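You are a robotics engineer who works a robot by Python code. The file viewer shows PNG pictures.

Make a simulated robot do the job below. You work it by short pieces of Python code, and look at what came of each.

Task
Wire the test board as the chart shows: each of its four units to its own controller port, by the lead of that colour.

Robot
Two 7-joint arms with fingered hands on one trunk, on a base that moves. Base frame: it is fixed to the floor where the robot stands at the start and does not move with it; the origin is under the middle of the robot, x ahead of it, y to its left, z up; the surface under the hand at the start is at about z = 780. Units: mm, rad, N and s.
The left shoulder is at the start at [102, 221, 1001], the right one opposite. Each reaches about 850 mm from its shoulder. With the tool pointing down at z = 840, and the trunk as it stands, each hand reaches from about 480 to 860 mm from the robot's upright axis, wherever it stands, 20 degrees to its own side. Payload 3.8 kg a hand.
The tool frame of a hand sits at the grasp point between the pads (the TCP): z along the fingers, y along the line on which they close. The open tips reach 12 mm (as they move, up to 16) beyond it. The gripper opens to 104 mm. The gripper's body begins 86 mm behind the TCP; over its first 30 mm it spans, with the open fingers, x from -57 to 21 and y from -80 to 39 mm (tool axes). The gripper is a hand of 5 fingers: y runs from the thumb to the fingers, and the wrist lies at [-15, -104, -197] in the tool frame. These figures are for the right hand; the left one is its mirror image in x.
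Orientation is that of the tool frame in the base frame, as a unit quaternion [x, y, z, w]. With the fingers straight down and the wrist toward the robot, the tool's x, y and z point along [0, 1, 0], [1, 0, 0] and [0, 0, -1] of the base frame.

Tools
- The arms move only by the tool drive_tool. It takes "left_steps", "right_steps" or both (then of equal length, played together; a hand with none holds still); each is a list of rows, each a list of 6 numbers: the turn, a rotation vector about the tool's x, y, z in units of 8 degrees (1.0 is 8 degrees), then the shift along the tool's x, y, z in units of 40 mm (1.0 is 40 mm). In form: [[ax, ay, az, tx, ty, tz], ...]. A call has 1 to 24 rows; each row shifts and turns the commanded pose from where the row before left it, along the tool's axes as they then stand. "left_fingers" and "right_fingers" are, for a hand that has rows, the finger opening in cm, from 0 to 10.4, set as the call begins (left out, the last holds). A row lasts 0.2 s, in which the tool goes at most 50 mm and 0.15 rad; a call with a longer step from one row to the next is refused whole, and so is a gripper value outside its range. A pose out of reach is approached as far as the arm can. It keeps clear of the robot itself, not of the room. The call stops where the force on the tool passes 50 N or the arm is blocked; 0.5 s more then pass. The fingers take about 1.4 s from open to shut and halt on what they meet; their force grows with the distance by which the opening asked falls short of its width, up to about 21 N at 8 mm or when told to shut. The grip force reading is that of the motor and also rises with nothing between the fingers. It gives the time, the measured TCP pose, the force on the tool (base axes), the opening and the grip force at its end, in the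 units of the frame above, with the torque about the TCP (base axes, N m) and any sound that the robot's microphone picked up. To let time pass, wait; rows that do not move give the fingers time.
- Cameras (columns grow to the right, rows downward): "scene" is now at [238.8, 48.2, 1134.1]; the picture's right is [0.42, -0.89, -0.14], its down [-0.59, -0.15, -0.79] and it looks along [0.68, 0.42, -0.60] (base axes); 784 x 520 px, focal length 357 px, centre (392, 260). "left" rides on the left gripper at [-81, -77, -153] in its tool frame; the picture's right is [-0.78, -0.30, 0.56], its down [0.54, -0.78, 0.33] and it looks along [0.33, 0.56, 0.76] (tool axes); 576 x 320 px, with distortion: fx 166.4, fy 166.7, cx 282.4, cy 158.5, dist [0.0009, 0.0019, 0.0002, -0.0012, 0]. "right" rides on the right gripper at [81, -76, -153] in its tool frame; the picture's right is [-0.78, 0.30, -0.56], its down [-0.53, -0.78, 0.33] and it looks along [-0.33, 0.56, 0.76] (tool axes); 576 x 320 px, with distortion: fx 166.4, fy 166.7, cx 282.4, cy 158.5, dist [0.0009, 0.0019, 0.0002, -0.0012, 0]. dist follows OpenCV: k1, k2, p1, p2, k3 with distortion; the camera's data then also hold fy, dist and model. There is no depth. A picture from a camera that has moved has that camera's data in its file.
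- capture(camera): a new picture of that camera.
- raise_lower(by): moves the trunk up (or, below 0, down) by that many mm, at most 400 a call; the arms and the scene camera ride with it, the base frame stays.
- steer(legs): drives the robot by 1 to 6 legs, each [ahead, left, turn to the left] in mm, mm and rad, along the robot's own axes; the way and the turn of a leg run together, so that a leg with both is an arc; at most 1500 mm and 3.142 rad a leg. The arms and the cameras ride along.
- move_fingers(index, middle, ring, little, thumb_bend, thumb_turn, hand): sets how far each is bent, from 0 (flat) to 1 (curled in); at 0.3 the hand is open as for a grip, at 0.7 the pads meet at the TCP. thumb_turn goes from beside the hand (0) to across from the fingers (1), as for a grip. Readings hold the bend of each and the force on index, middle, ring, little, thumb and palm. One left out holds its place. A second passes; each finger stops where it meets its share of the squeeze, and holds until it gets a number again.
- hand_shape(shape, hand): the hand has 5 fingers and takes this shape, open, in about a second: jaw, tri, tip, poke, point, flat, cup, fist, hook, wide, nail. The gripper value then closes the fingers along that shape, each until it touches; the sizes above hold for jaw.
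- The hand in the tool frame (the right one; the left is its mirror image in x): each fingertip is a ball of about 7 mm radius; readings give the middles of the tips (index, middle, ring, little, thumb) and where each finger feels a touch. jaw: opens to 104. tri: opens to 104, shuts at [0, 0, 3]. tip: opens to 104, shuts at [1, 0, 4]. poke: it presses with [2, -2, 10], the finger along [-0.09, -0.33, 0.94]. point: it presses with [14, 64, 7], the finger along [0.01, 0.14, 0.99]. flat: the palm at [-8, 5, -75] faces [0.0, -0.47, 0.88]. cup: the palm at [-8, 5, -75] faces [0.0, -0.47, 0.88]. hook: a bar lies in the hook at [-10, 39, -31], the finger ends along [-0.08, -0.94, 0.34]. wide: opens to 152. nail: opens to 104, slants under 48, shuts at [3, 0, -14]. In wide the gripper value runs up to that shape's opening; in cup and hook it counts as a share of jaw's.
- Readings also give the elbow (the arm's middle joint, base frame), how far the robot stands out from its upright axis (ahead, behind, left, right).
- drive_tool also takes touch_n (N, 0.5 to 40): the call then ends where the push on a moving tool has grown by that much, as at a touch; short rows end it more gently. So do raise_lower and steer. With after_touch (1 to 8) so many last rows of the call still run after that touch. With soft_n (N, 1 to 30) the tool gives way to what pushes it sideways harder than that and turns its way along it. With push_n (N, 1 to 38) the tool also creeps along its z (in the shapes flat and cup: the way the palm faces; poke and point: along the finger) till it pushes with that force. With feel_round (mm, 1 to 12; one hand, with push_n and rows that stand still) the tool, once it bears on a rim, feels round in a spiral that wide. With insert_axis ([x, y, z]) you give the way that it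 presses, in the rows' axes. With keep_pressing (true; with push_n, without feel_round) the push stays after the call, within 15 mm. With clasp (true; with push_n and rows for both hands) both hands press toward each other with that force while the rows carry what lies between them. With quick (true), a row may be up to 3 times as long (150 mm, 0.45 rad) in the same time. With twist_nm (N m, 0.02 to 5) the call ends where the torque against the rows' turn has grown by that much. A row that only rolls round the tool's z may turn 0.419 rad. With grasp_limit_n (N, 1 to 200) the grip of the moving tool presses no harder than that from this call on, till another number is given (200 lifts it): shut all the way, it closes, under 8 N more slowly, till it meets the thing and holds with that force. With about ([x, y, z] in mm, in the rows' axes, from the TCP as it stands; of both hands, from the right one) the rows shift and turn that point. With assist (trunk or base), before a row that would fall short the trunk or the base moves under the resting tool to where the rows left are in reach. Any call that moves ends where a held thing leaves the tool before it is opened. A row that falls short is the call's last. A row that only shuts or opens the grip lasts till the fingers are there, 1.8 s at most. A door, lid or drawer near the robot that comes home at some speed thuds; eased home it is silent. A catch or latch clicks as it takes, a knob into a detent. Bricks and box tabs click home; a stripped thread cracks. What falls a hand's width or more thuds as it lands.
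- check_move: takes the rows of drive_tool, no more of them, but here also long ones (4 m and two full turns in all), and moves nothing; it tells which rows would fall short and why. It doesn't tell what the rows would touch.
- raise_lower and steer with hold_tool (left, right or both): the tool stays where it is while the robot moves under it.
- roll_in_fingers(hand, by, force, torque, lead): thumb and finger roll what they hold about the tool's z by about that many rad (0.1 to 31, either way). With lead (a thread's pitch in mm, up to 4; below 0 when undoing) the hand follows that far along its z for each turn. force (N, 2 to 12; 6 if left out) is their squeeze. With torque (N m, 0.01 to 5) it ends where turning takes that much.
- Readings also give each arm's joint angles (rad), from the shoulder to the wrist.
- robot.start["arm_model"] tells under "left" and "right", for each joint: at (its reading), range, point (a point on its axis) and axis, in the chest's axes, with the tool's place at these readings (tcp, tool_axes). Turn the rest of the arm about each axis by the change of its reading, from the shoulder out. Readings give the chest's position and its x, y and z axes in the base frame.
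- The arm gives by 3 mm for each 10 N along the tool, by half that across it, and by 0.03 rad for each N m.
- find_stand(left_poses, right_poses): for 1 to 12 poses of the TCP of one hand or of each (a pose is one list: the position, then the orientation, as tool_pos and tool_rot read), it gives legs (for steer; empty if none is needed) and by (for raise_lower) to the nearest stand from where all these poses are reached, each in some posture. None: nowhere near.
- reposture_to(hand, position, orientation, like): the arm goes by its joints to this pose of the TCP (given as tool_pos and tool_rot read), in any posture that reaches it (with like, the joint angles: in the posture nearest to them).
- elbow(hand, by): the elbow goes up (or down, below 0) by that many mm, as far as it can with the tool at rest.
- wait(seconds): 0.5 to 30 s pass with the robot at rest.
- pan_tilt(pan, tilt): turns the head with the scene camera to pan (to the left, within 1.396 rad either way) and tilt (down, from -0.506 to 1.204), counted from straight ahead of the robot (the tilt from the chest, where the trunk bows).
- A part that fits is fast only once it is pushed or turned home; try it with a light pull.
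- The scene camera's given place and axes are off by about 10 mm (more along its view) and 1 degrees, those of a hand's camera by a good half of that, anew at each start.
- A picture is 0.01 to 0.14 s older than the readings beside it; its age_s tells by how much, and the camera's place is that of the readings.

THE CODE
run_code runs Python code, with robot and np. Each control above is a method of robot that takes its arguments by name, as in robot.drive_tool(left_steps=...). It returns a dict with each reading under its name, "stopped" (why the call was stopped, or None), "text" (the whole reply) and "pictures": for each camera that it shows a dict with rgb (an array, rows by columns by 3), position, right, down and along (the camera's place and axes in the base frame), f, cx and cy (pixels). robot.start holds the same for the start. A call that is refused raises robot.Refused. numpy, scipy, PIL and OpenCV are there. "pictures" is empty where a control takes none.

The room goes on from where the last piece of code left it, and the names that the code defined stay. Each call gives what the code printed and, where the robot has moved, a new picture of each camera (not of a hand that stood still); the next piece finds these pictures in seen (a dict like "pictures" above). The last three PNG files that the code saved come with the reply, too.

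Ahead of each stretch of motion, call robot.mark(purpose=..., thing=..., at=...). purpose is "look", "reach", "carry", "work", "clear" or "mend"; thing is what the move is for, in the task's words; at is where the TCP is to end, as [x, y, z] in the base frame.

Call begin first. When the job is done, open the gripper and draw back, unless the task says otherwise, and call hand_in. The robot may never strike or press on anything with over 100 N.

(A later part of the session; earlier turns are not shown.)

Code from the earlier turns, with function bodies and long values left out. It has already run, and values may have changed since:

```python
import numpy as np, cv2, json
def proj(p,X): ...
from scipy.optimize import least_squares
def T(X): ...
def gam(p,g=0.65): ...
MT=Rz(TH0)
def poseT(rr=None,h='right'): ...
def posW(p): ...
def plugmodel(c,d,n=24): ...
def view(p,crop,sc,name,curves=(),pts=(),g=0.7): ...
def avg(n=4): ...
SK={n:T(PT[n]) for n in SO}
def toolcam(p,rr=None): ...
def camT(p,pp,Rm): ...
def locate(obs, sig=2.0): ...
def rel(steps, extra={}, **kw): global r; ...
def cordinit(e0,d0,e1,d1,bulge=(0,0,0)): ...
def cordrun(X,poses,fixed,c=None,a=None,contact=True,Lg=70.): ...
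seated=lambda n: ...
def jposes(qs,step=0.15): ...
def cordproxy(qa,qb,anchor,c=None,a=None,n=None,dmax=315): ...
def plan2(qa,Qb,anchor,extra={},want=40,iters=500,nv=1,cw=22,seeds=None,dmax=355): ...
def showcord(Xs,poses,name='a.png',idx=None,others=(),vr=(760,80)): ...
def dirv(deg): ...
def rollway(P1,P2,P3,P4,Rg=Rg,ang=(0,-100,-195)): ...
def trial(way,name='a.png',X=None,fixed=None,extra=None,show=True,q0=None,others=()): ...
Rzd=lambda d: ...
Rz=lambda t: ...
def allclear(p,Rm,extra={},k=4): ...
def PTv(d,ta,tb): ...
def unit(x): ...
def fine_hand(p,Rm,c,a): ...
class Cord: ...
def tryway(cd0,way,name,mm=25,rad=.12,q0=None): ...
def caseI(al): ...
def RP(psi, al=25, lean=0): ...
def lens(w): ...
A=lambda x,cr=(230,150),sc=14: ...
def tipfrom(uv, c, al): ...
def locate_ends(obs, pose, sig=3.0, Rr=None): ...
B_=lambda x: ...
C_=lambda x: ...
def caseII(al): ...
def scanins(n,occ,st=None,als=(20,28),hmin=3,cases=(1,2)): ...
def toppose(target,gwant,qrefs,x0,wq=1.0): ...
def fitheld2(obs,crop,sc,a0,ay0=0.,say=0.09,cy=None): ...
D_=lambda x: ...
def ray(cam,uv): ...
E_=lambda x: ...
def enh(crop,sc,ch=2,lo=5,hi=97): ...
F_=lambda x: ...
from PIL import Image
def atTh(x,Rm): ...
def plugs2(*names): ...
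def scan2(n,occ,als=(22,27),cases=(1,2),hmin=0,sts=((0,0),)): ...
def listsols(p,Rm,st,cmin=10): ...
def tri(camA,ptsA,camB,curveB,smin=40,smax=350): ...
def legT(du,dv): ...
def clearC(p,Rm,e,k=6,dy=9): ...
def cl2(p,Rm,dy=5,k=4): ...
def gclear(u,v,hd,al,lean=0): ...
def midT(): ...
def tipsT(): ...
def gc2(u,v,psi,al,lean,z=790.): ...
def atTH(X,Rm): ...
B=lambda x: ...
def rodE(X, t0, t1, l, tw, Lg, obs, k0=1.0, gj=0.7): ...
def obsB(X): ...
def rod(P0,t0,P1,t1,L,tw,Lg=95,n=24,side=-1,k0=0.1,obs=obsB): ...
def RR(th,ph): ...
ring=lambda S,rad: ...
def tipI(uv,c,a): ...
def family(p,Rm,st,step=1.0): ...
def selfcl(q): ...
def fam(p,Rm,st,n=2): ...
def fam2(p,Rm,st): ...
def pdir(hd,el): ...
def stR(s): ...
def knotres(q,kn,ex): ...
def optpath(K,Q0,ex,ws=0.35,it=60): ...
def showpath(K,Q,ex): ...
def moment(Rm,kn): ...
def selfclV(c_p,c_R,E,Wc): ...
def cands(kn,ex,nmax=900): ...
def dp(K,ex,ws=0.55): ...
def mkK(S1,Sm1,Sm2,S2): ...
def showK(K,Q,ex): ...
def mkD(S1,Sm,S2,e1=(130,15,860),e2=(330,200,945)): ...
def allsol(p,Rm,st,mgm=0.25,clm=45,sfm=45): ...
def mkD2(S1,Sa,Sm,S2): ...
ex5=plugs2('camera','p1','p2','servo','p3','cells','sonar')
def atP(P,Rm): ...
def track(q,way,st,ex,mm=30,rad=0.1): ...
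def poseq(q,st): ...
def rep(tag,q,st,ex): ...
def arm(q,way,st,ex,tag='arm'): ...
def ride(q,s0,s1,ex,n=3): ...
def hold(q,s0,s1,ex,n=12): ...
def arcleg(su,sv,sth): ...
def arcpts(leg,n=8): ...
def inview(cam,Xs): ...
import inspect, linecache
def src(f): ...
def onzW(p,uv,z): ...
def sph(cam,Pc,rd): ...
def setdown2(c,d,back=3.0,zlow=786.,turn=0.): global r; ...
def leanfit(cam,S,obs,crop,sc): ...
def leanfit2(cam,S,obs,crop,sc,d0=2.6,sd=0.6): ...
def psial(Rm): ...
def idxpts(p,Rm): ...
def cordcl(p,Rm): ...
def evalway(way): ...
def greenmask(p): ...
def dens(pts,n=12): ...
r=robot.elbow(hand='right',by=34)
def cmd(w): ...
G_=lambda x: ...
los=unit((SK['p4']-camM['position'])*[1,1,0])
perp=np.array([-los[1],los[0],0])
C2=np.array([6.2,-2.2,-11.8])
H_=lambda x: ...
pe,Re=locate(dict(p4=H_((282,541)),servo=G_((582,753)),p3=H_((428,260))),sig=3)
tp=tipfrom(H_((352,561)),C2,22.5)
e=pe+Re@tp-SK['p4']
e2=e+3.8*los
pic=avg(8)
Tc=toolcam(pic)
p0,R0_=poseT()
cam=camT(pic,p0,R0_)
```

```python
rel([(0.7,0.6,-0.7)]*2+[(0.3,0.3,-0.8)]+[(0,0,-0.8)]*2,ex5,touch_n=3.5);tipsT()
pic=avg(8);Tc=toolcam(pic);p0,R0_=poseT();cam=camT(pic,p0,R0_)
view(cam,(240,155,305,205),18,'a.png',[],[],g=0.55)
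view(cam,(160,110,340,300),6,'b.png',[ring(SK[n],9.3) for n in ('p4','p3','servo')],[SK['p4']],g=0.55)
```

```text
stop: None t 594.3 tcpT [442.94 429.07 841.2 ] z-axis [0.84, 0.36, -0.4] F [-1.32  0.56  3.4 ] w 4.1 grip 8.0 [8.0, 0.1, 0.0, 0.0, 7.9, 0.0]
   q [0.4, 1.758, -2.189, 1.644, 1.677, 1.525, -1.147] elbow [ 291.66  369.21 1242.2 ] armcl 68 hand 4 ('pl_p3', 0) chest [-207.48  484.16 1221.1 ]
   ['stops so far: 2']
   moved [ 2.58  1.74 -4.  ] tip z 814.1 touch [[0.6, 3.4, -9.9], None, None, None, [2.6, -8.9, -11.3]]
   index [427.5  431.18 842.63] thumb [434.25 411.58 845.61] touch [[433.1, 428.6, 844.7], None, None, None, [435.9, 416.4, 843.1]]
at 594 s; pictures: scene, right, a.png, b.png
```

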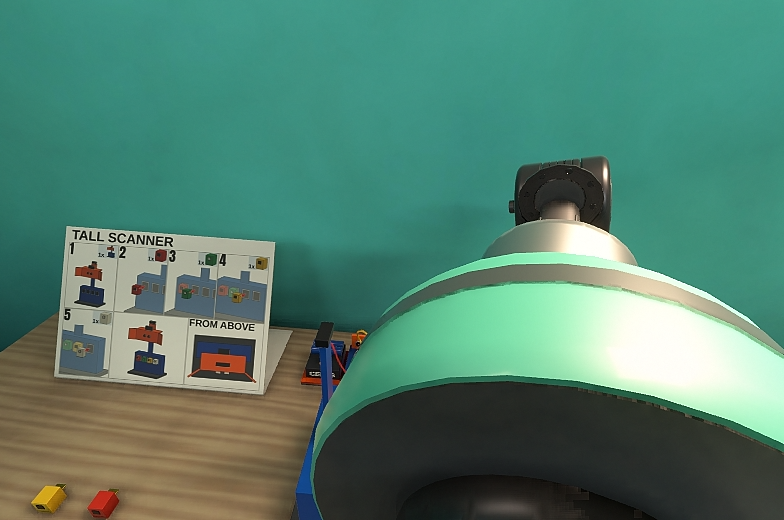

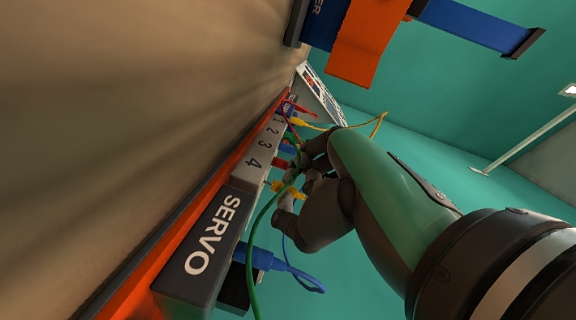

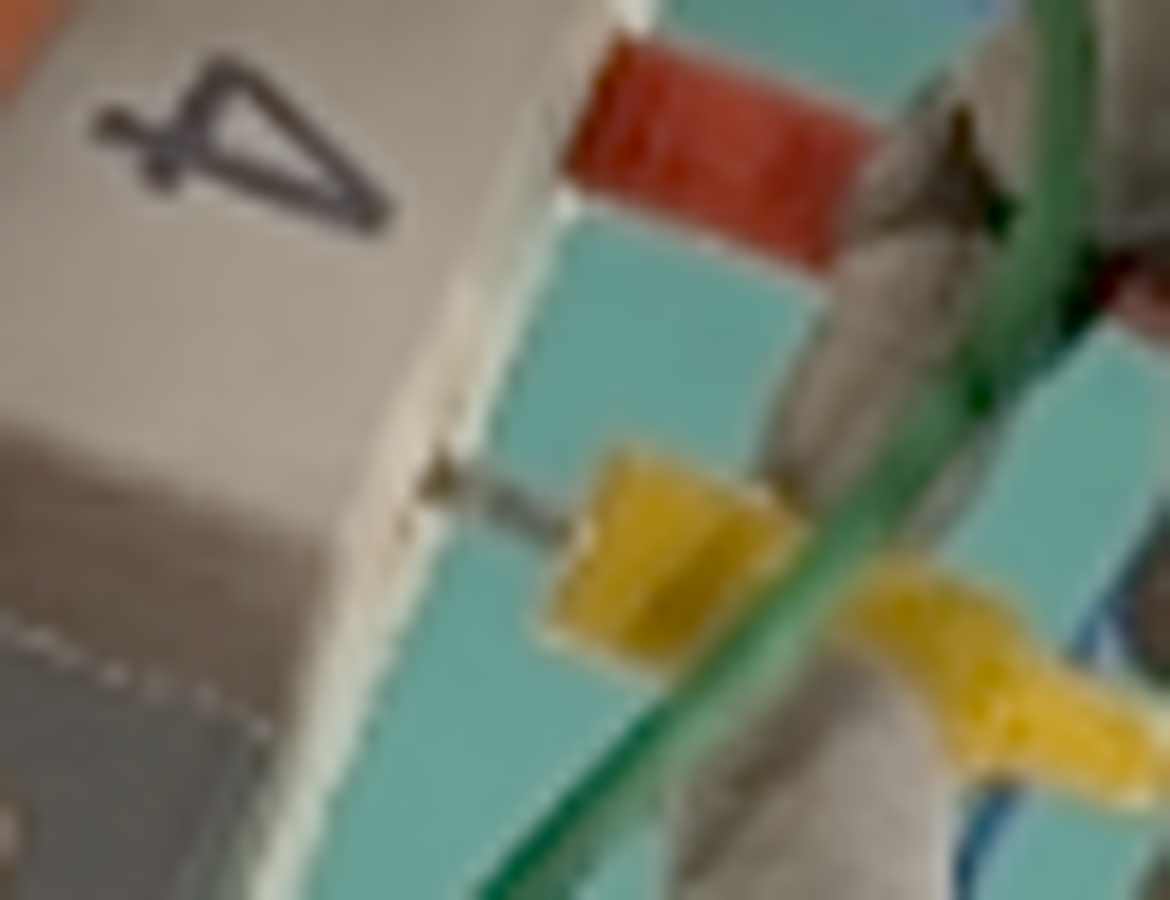

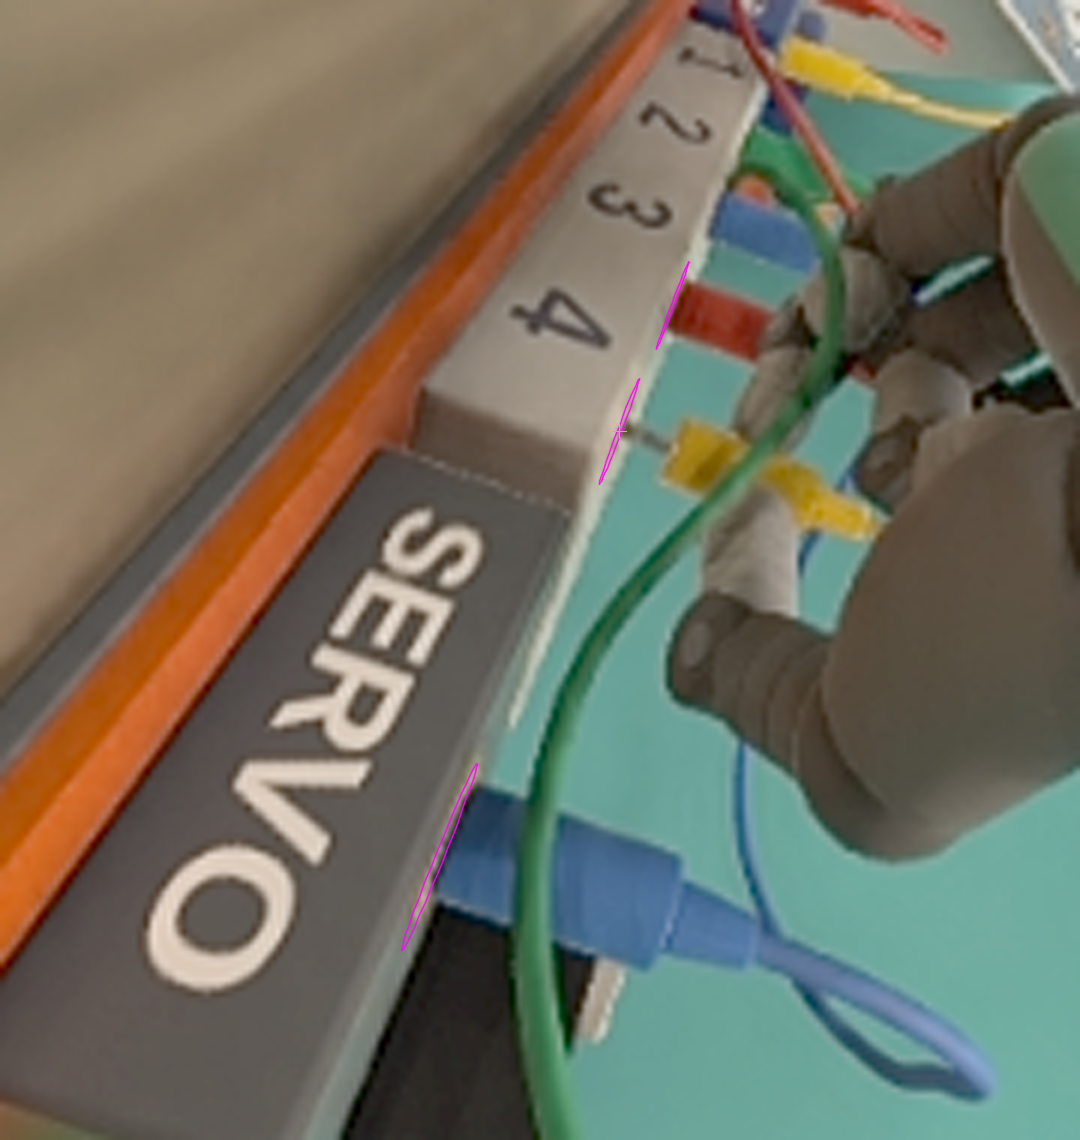

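```python
rel([(0,0,0.6),(0,0,0),(0,0,0),(-0.3,-0.2,3.5),(0,0,4.5),(0,0,4)],ex5,right_fingers=1.6);tipsT()
pic=avg(8);Tc=toolcam(pic);p0,R0_=poseT();cam=camT(pic,p0,R0_);ft=np.array(r['right_fingertips'])
view(cam,(235,150,305,210),17,'a.png',[],[],g=0.55)
view(cam,(160,90,400,300),5,'b.png',[ring(SK[n],9.3) for n in ('p4','p3','servo')],[SK['p4']],g=0.55)
pls=[robot.capture(camera='left')['pictures']['left'] for _ in range(6)];pl=dict(pls[0]);pl['rgb']=np.mean([p['rgb'].astype(float) for p in pls],0).round().astype(np.uint8)
Image.fromarray(cv2.resize(gam(pl,0.7)[30:140,430:560],None,fx=9,fy=9,interpolation=cv2.INTER_CUBIC)).save('c.png')
```

```text
stop: None t 596.4 tcpT [441.18 427.38 853.1 ] z-axis [0.84, 0.36, -0.4] F [0.21 0.57 1.  ] w 17.1 grip 0.1 [0.0, 0.1, 0.0, 0.0, 0.0, 0.0]
   q [0.393, 1.803, -2.173, 1.681, 1.655, 1.515, -1.147] elbow [ 288.61  366.65 1256.5 ] armcl 67 hand 8 ('rl_p3', 0) chest [-206.99  484.07 1221.1 ]
   ['stops so far: 2']
   moved [-1.76 -1.7  11.9 ] tip z 826.0 touch None
   index [421.23 436.65 856.46] thumb [433.6  406.39 855.7 ] touch []
at 596 s; pictures: scene, right, a.png, b.png, c.png
```

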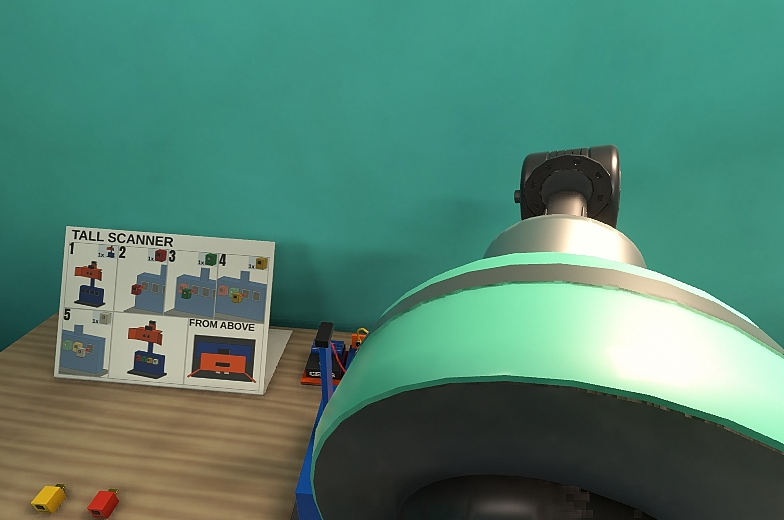

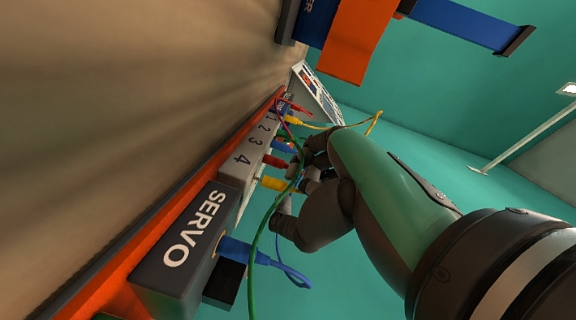

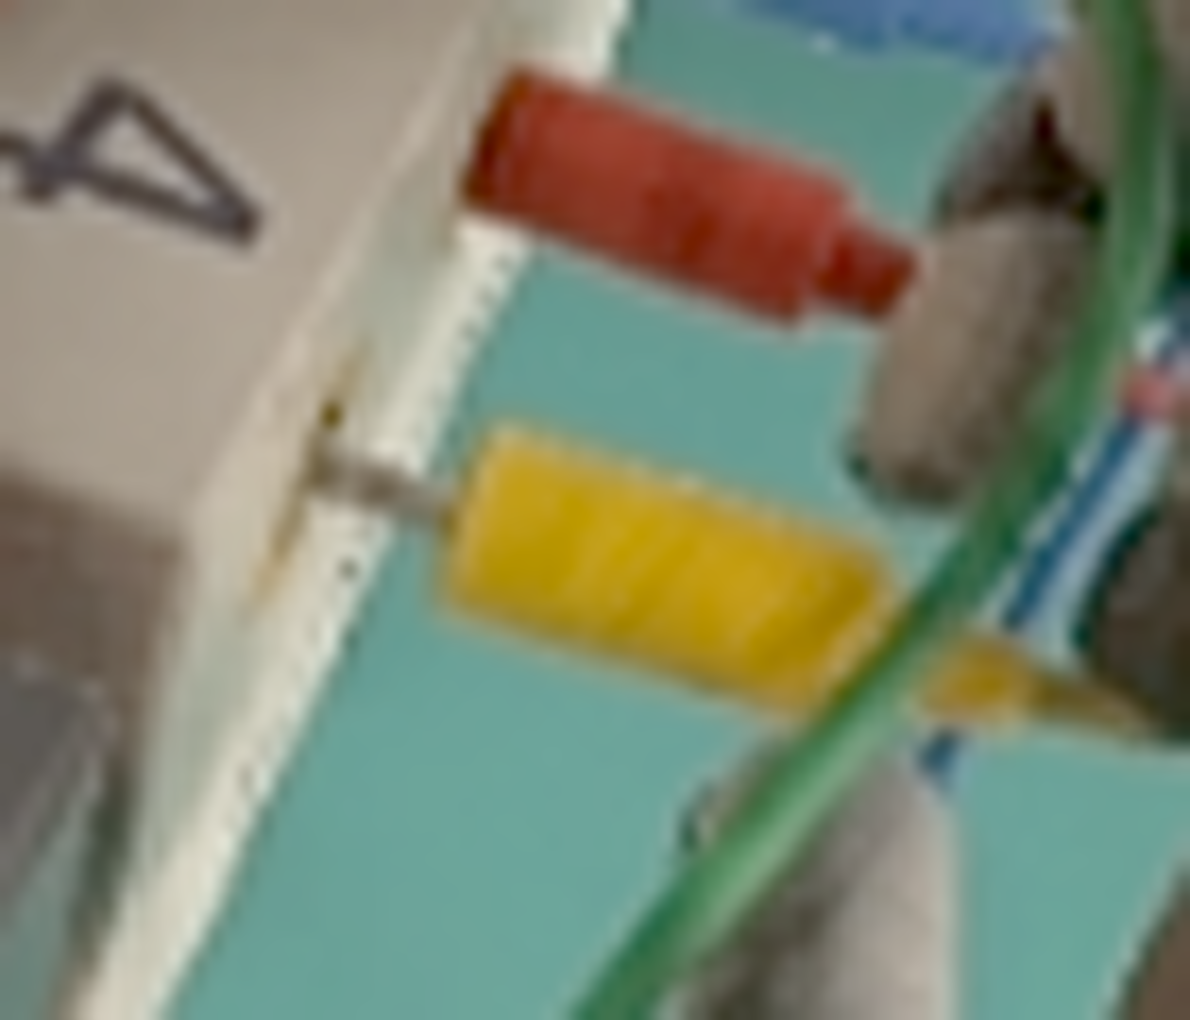

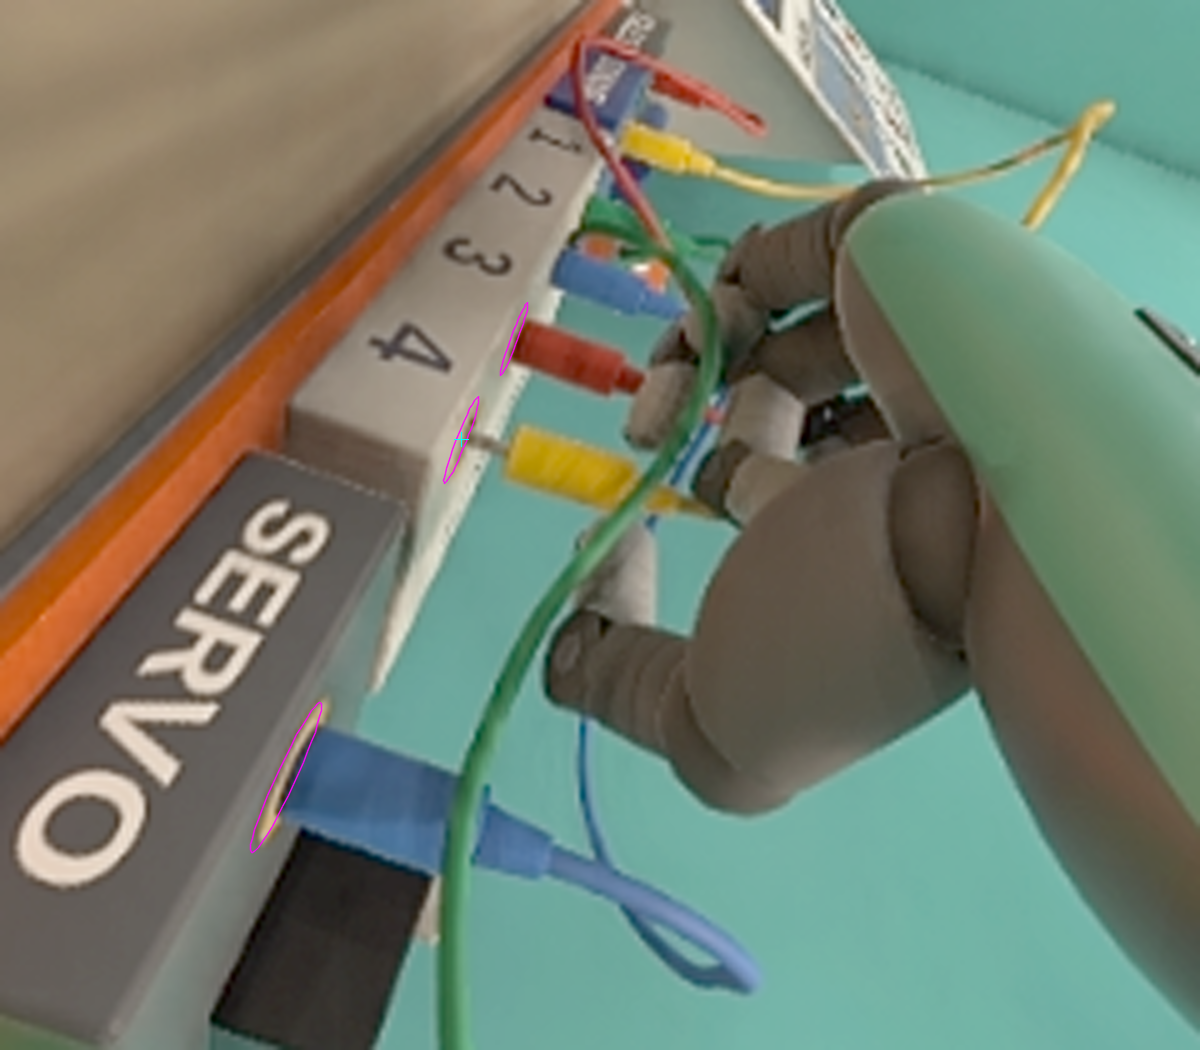

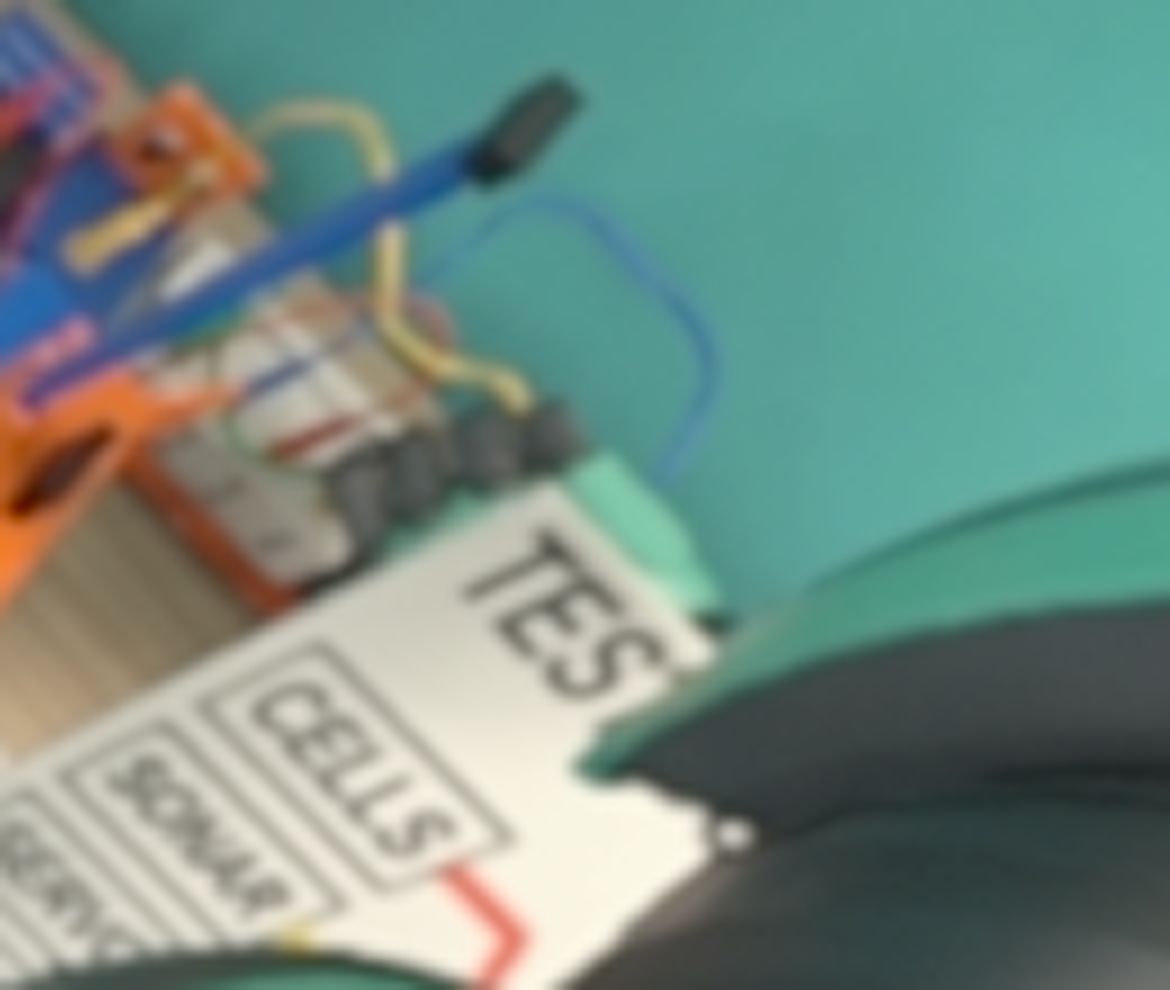

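```python
H_=lambda x:A(x,(235,150),17)
pT,RT=locate(dict(p4=H_((312,470)),p3=H_((484,135)),servo=A((293,772),(160,90),5)),sig=3);camM=camT(pic,pT,RT);off=pT-p0
obs={12.5:(470,519),-12.5:(860,640),-22.5:(1020,690)}
def leanfit3(cam,S,obs,crop,sc,sl=0.06):
    def f(x):
        a=unit(np.array([x[0],x[1],1.]));return np.r_[np.ravel([(proj(cam,S+a*(26-s_-x[2]))-A(uv,crop,sc))/0.3 for s_,uv in obs.items()]),x[0]/sl,x[1]/sl]
    o=least_squares(f,[0,0,3.]);print('lean',o.x[:2].round(3).tolist(),'depth %.1f'%o.x[2],'res',o.fun.round(1));return unit(np.r_[o.x[:2],1]),o.x[2]
up,dep=leanfit3(camM,SK['p4'],obs,(235,150),17)
view(camM,(235,150,305,210),17,'a.png',plugmodel(SK['p4']+up*(26-dep),-up)+plugmodel(SK['p3']+[0,0,13],[0,0,-1.]),[],g=0.55)
mid2=np.array([3.0,-2.2,-14.3]);zh=unit(RT[:,2]*[1,1,0]);yh=unit(RT[:,1]*[1,1,0])
rl=SK['p4']+up*(38.5-dep+4.5);d=rl-(pT+RT@mid2);print('relief - pinch',d,'along z %.1f y %.1f'%(d@zh,d@yh),'lean los %.3f perp %.3f'%(up@los,up@perp))
```

```text
shift [ 0.13 -0.33 -0.77 -1.99 -0.05  0.76] res [-0.23  0.13  0.03 -0.21  0.13  0.03]
lean [-0.032, 0.049] depth 3.5 res [-0.5  0.4  0.5  0.3 -0.1 -0.1 -0.5  0.8]
relief - pinch [1.43 3.7  4.17] along z 2.8 y 2.9 lean los 0.013 perp 0.057
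at 596 s; pictures: a.png
```

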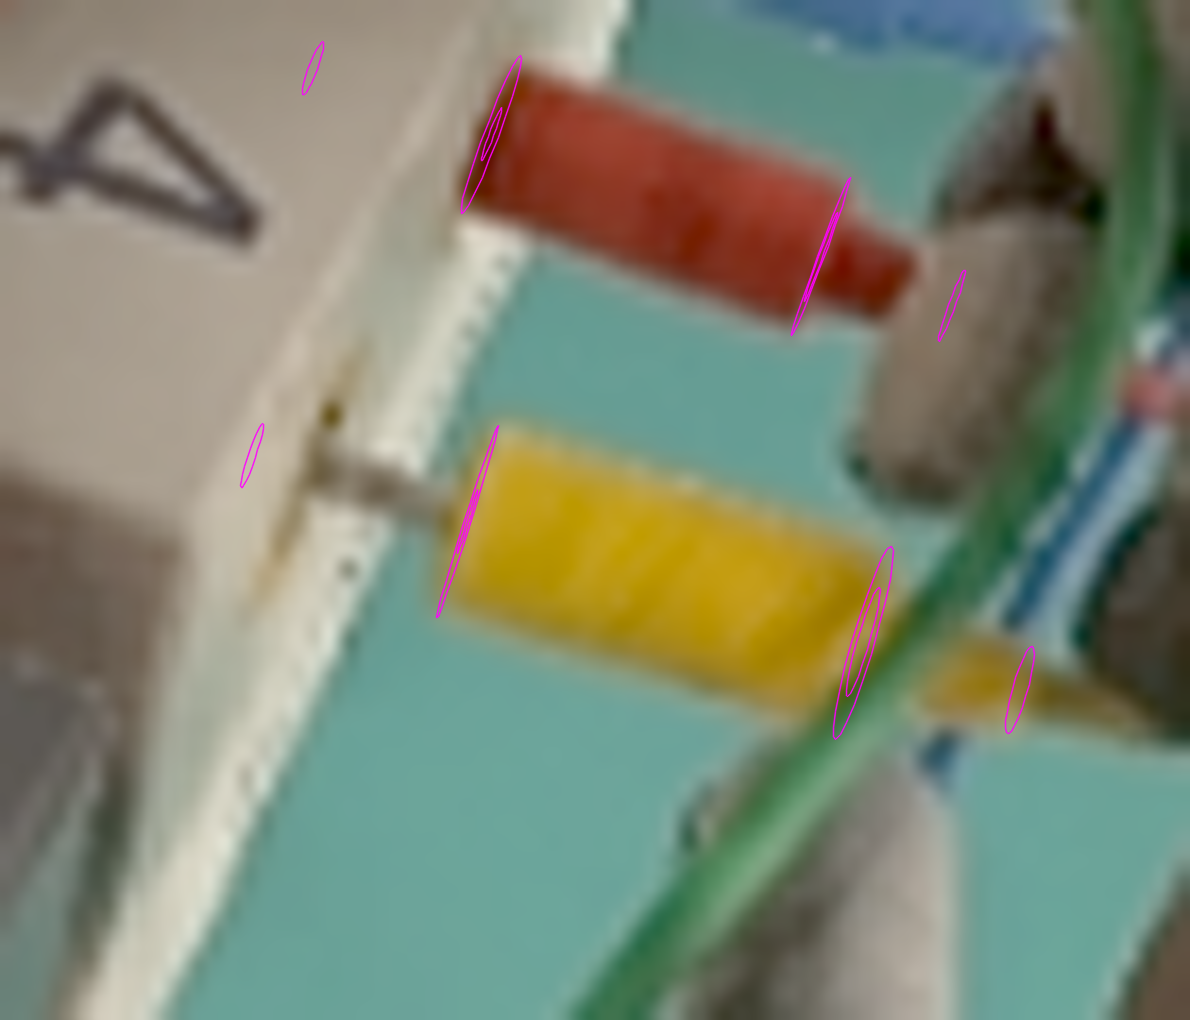

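```python
camLf=dict(pl);camLf['position']=T(np.array(pl['position']))
for k in('right','down','along'): camLf[k]=MT.T@np.array(pl[k])
L_=lambda x:A(x,(430,30),9)-0.45
print('sonar plug px',(proj(camLf,SK['sonar']+[0,0,2])-[430,30])*9,(proj(camLf,SK['sonar']+[0,0,35])-[430,30])*9,'p3',(proj(camLf,SK['p3']+[0,0,12])-[430,30])*9)
dpx=proj(camLf,SK['sonar']+[0,0,2])-L_((85,255));print(dpx)
lc=dens([(200,175),(260,130),(330,108),(375,140),(390,230),(390,320),(440,370),(500,380),(525,405)],15)
RL=[ray(camLf,*(L_(x)+dpx)) for x in lc]
for x in [(715,172),(800,192),(900,185),(1000,160),(1080,125),(1108,105),(1080,150),(1055,190),(1030,222)]:
    o,d=ray(camM,*A(x,(160,90),5));best=[]
    for j,(o1,d1) in enumerate(RL):
        s=np.linalg.lstsq(np.c_[d,-d1],o1-o,rcond=None)[0];X=o+s[0]*d;best.append((np.linalg.norm(X-o1-s[1]*d1),X,j))
    bs=[b for i,b in enumerate(best) if b[0]<4 and b[0]<=best[max(i-1,0)][0] and b[0]<=best[min(i+1,len(best)-1)][0]];print(x,[(b[1].round(0).tolist(),b[2]) for b in bs])
for j in (90,105,120): o1,d1=RL[j];print([ (o1+d1*(z-o1[2])/d1[2]).round(0).tolist() for z in (890,910,930)])
print(camM['position'])
```

```text
sonar plug px [ 85.59 271.24] [156.76 229.81] p3 [299.98 462.15]
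[0.52 2.25]
(715, 172) []
(800, 192) [([429.0, 614.0, 893.0], 9)]
(900, 185) [([413.0, 615.0, 927.0], 24)]
(1000, 160) [([389.0, 609.0, 954.0], 37)]
(1080, 125) [([367.0, 602.0, 968.0], 46), ([355.0, 535.0, 940.0], 75)]
(1108, 105) [([359.0, 605.0, 974.0], 46), ([348.0, 538.0, 944.0], 75)]
(1080, 150) [([360.0, 528.0, 941.0], 77)]
(1055, 190) [([368.0, 514.0, 935.0], 82)]
(1030, 222) [([375.0, 505.0, 930.0], 85)]
[[434.0, 467.0, 890.0], [405.0, 481.0, 910.0], [376.0, 494.0, 930.0]]
[[454.0, 441.0, 890.0], [424.0, 456.0, 910.0], [394.0, 470.0, 930.0]]
[[455.0, 424.0, 890.0], [425.0, 439.0, 910.0], [395.0, 454.0, 930.0]]
[311.86 296.61 837.96]
at 596 s; pictures: none, as the robot has not moved
```

```python
rel([(0.1,0.4,2.6)]*2,ex5)
rel([(0,0,0)]*4,ex5,right_fingers=0,grasp_limit_n=7);tipsT()
pic=avg(8);Tc=toolcam(pic);p0,R0_=poseT();cam=camT(pic,p0+off,R0_);ft=np.array(r['right_fingertips'])
view(cam,(230,148,305,213),16,'a.png',plugmodel(SK['p4']+[0,0,26-dep],[0,0,-1.])+plugmodel(SK['p3']+[0,0,13],[0,0,-1.]),[],g=0.55)
view(cam,(160,90,400,300),5,'b.png',[ring(SK[n],9.3) for n in ('p4','p3','servo')],[SK['p4']],g=0.55)
```

```text
stop: None t 597.2 tcpT [441.62 429.64 858.9 ] z-axis [0.84, 0.36, -0.4] F [-0.02 -0.61 -0.1 ] w 17.1 grip 0.0 [0.0, 0.0, 0.1, 0.0, 0.0, 0.0]
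   q [0.391, 1.824, -2.162, 1.696, 1.644, 1.504, -1.147] elbow [ 290.16  366.24 1260.3 ] armcl 69 hand 7 ('rl_p3', 0) chest [-206.97  484.17 1221.1 ]
   ['stops so far: 2']
   moved [0.44 2.26 5.8 ] tip z 831.8 touch None
stop: None t 599.3 tcpT [441.47 429.36 858.7 ] z-axis [0.84, 0.36, -0.4] F [-0.43 -1.14  0.1 ] w 3.4 grip 6.7 [5.9, 0.0, 0.1, 0.1, 5.8, 0.1]
   q [0.389, 1.824, -2.164, 1.695, 1.644, 1.506, -1.147] elbow [ 286.56  366.03 1260.1 ] armcl 68 hand 8 ('rl_p3', 0) chest [-206.99  484.07 1221.1 ]
   ['stops so far: 2']
   moved [-0.16 -0.28 -0.2 ] tip z 831.7 touch [[6.3, 2.5, -8.1], None, None, None, [7.0, -8.2, -7.7]]
   index [426.34 430.03 860.77] thumb [431.8  413.07 862.63] touch [[431.3, 427.9, 856.3], None, None, None, [435.5, 418.1, 855.2]]
at 599 s; pictures: scene, right, a.png, b.png
```

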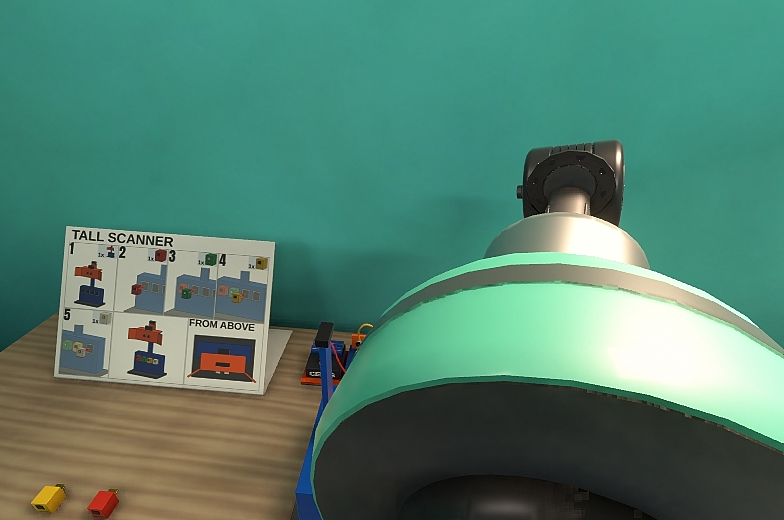

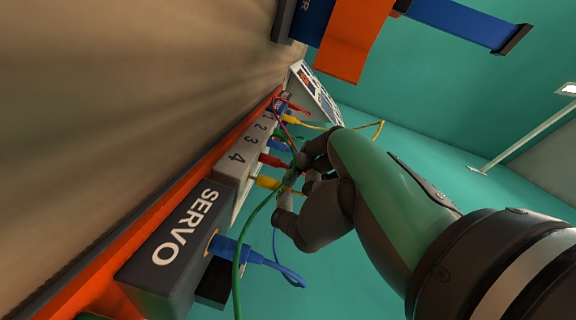

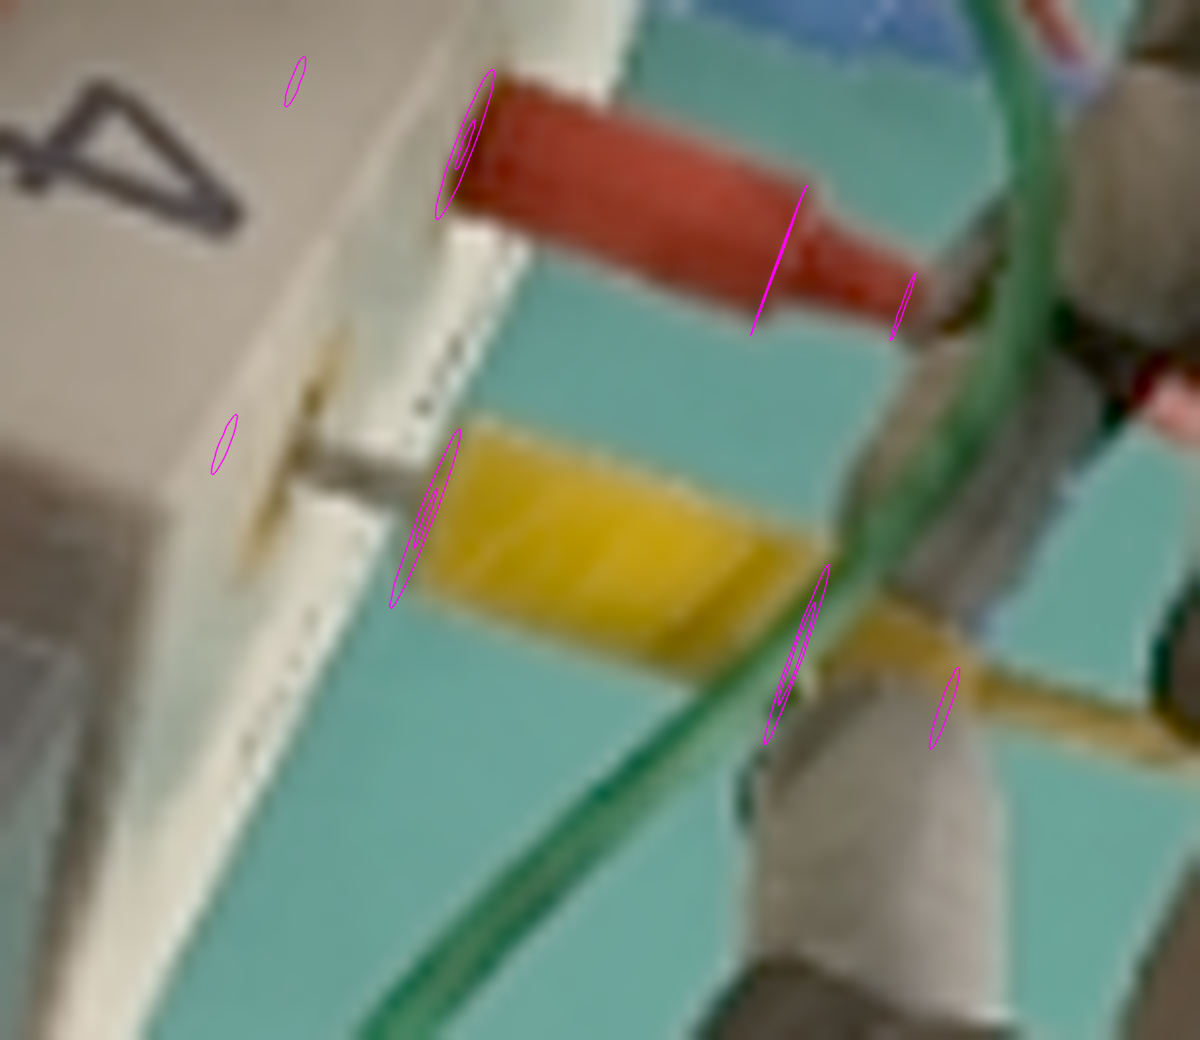

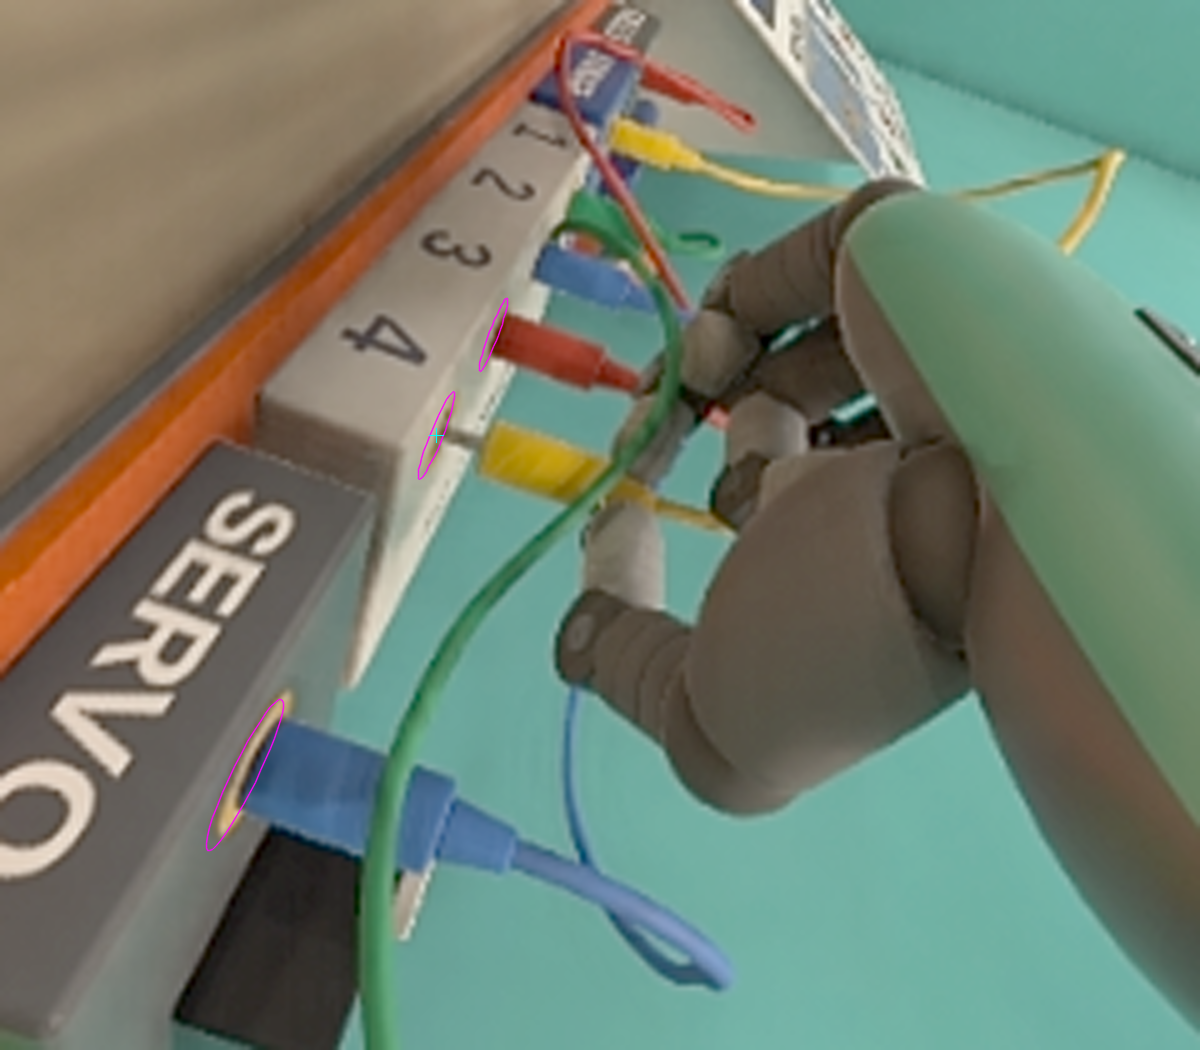

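```python
robot.mark(purpose='work',thing='yellow lead plug home in port 4',at=posW(poseT()[0]-[0,0,18]))
rel([(-0.15,-0.55,-0.3)]*2+[(0,0,-2)]*5+[(0,0,-1.5)]*7,ex5,right_fingers=0,grasp_limit_n=18,touch_n=20);tipsT()
pic=avg(8);Tc=toolcam(pic);p0,R0_=poseT();cam=camT(pic,p0+off,R0_);ft=np.array(r['right_fingertips'])
view(cam,(230,148,305,213),16,'a.png',plugmodel(SK['p4']+[0,0,13],[0,0,-1.])+plugmodel(SK['p3']+[0,0,13],[0,0,-1.]),[],g=0.55)
```

```text
stop: stopped in row 11 (right hand): the force on the tool changed by as much as was asked; the commanded pose now lies on the row's line, as far along as the tool got t 602.1 tcpT [442.8  429.41 852.4 ] z-axis [0.84, 0.36, -0.4] F [2.68 1.72 6.1 ] w 0.5 grip 18.2 [18.4, 0.0, 0.1, 0.1, 16.3, 0.1]
   q [0.389, 1.798, -2.168, 1.672, 1.656, 1.515, -1.141] elbow [ 289.67  370.52 1253.4 ] armcl 69 hand 6 ('rl_p3', 0) chest [-207.27  484.22 1221.1 ]
   ['stops so far: 2', "stopped in row 11 (right hand): the force on the tool changed by as much as was asked; the commanded pose now lies on the row's line, as far along as the tool got"]
   moved [ 1.33  0.05 -6.3 ] tip z 825.3 touch [[5.0, 1.8, -14.4], None, None, None, [2.6, -4.9, -15.4]]
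   index [427.67 429.88 854.26] thumb [433.19 413.57 856.83] touch [[428.1, 425.2, 853.7], None, None, None, [430.7, 419.0, 856.1]]
at 602 s; pictures: scene, right, a.png
```

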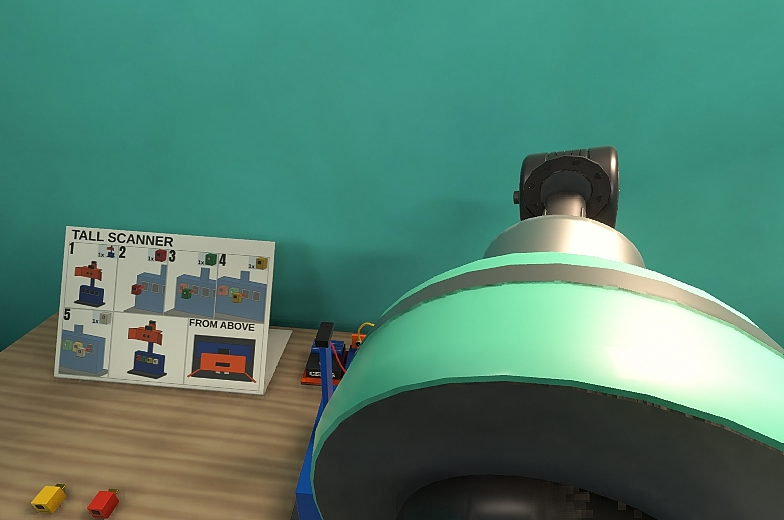

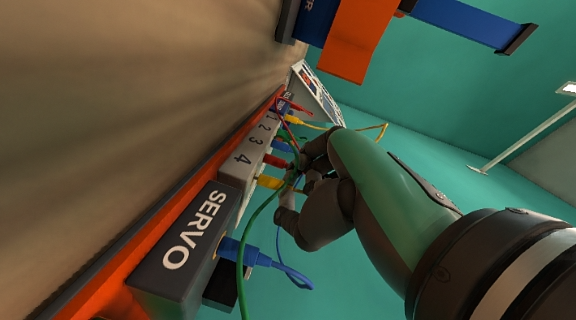

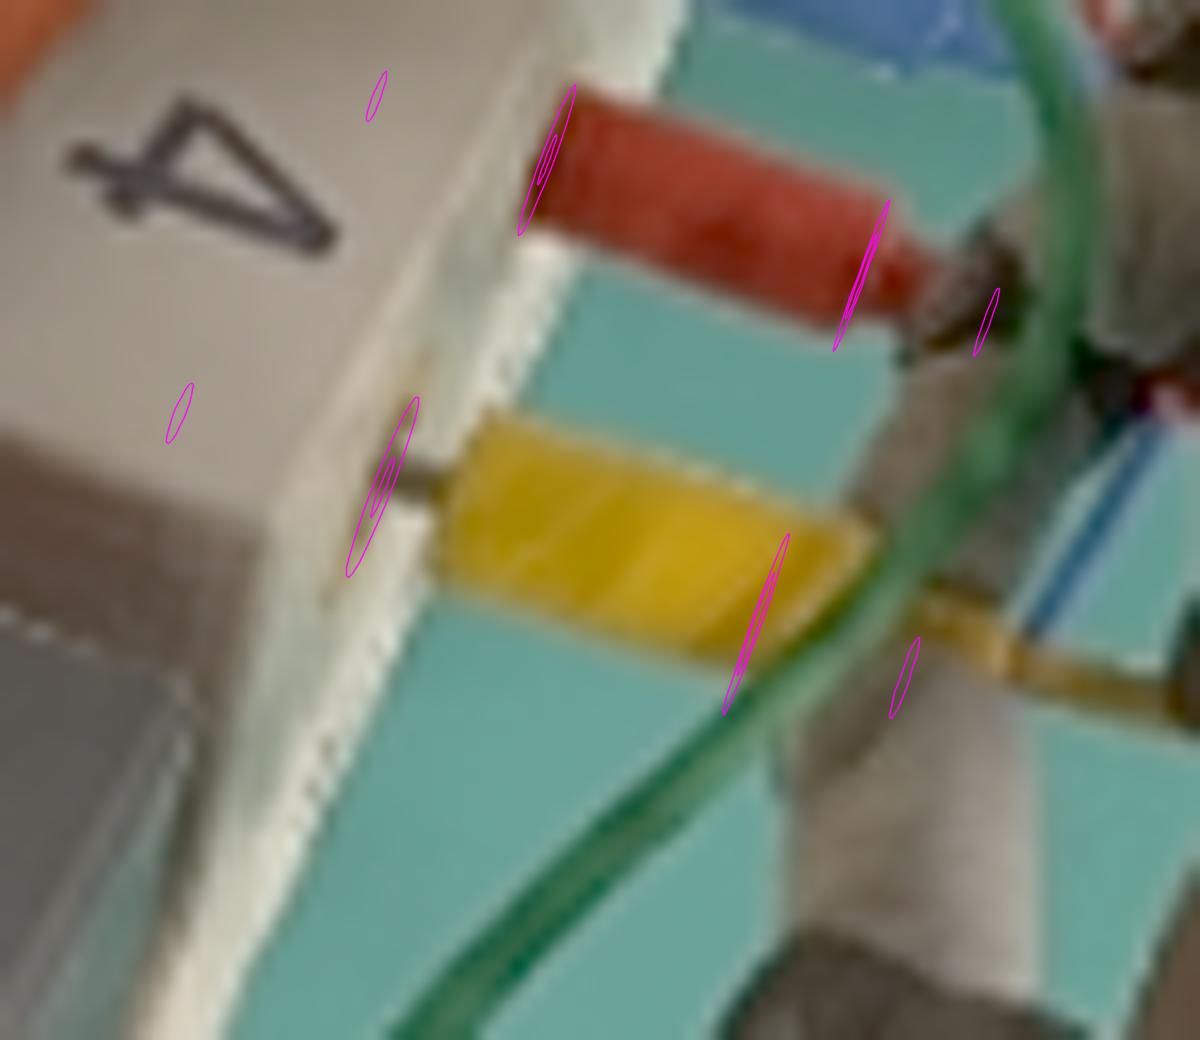

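```python
robot.mark(purpose='mend',thing='yellow plug part-way in port 4, new grip',at=posW(poseT()[0]+[-1.5,-0.5,2]))
rel([(0,0,1.2),(0,0,1.0),(0,0,0),(-0.8,-0.3,0),(-0.8,-0.3,0),(0,0,0)],ex5,right_fingers=1.3);tipsT()
pic=avg(8);Tc=toolcam(pic);p0,R0_=poseT();cam=camT(pic,p0+off,R0_);ft=np.array(r['right_fingertips'])
view(cam,(230,148,305,213),16,'a.png',[],[],g=0.55)
view(cam,(160,90,400,300),5,'b.png',[ring(SK[n],9.3) for n in ('p4','p3','servo')],[SK['p4']],g=0.55)
```

```text
stop: None t 603.6 tcpT [438.49 426.07 852.3 ] z-axis [0.84, 0.36, -0.4] F [ 0.71 -0.55  0.5 ] w 14.2 grip 0.1 [0.0, 0.0, 0.1, 0.1, 0.1, 0.0]
   q [0.386, 1.796, -2.176, 1.677, 1.658, 1.525, -1.148] elbow [ 289.37  367.93 1255.1 ] armcl 65 hand 9 ('rl_servo', 4) chest [-206.99  484.07 1221.1 ]
   ['stops so far: 2']
   moved [-4.32 -3.34 -0.1 ] tip z 825.2 touch None
   index [420.34 433.78 855.86] thumb [429.58 407.22 854.51] touch []
at 604 s; pictures: scene, right, a.png, b.png
```

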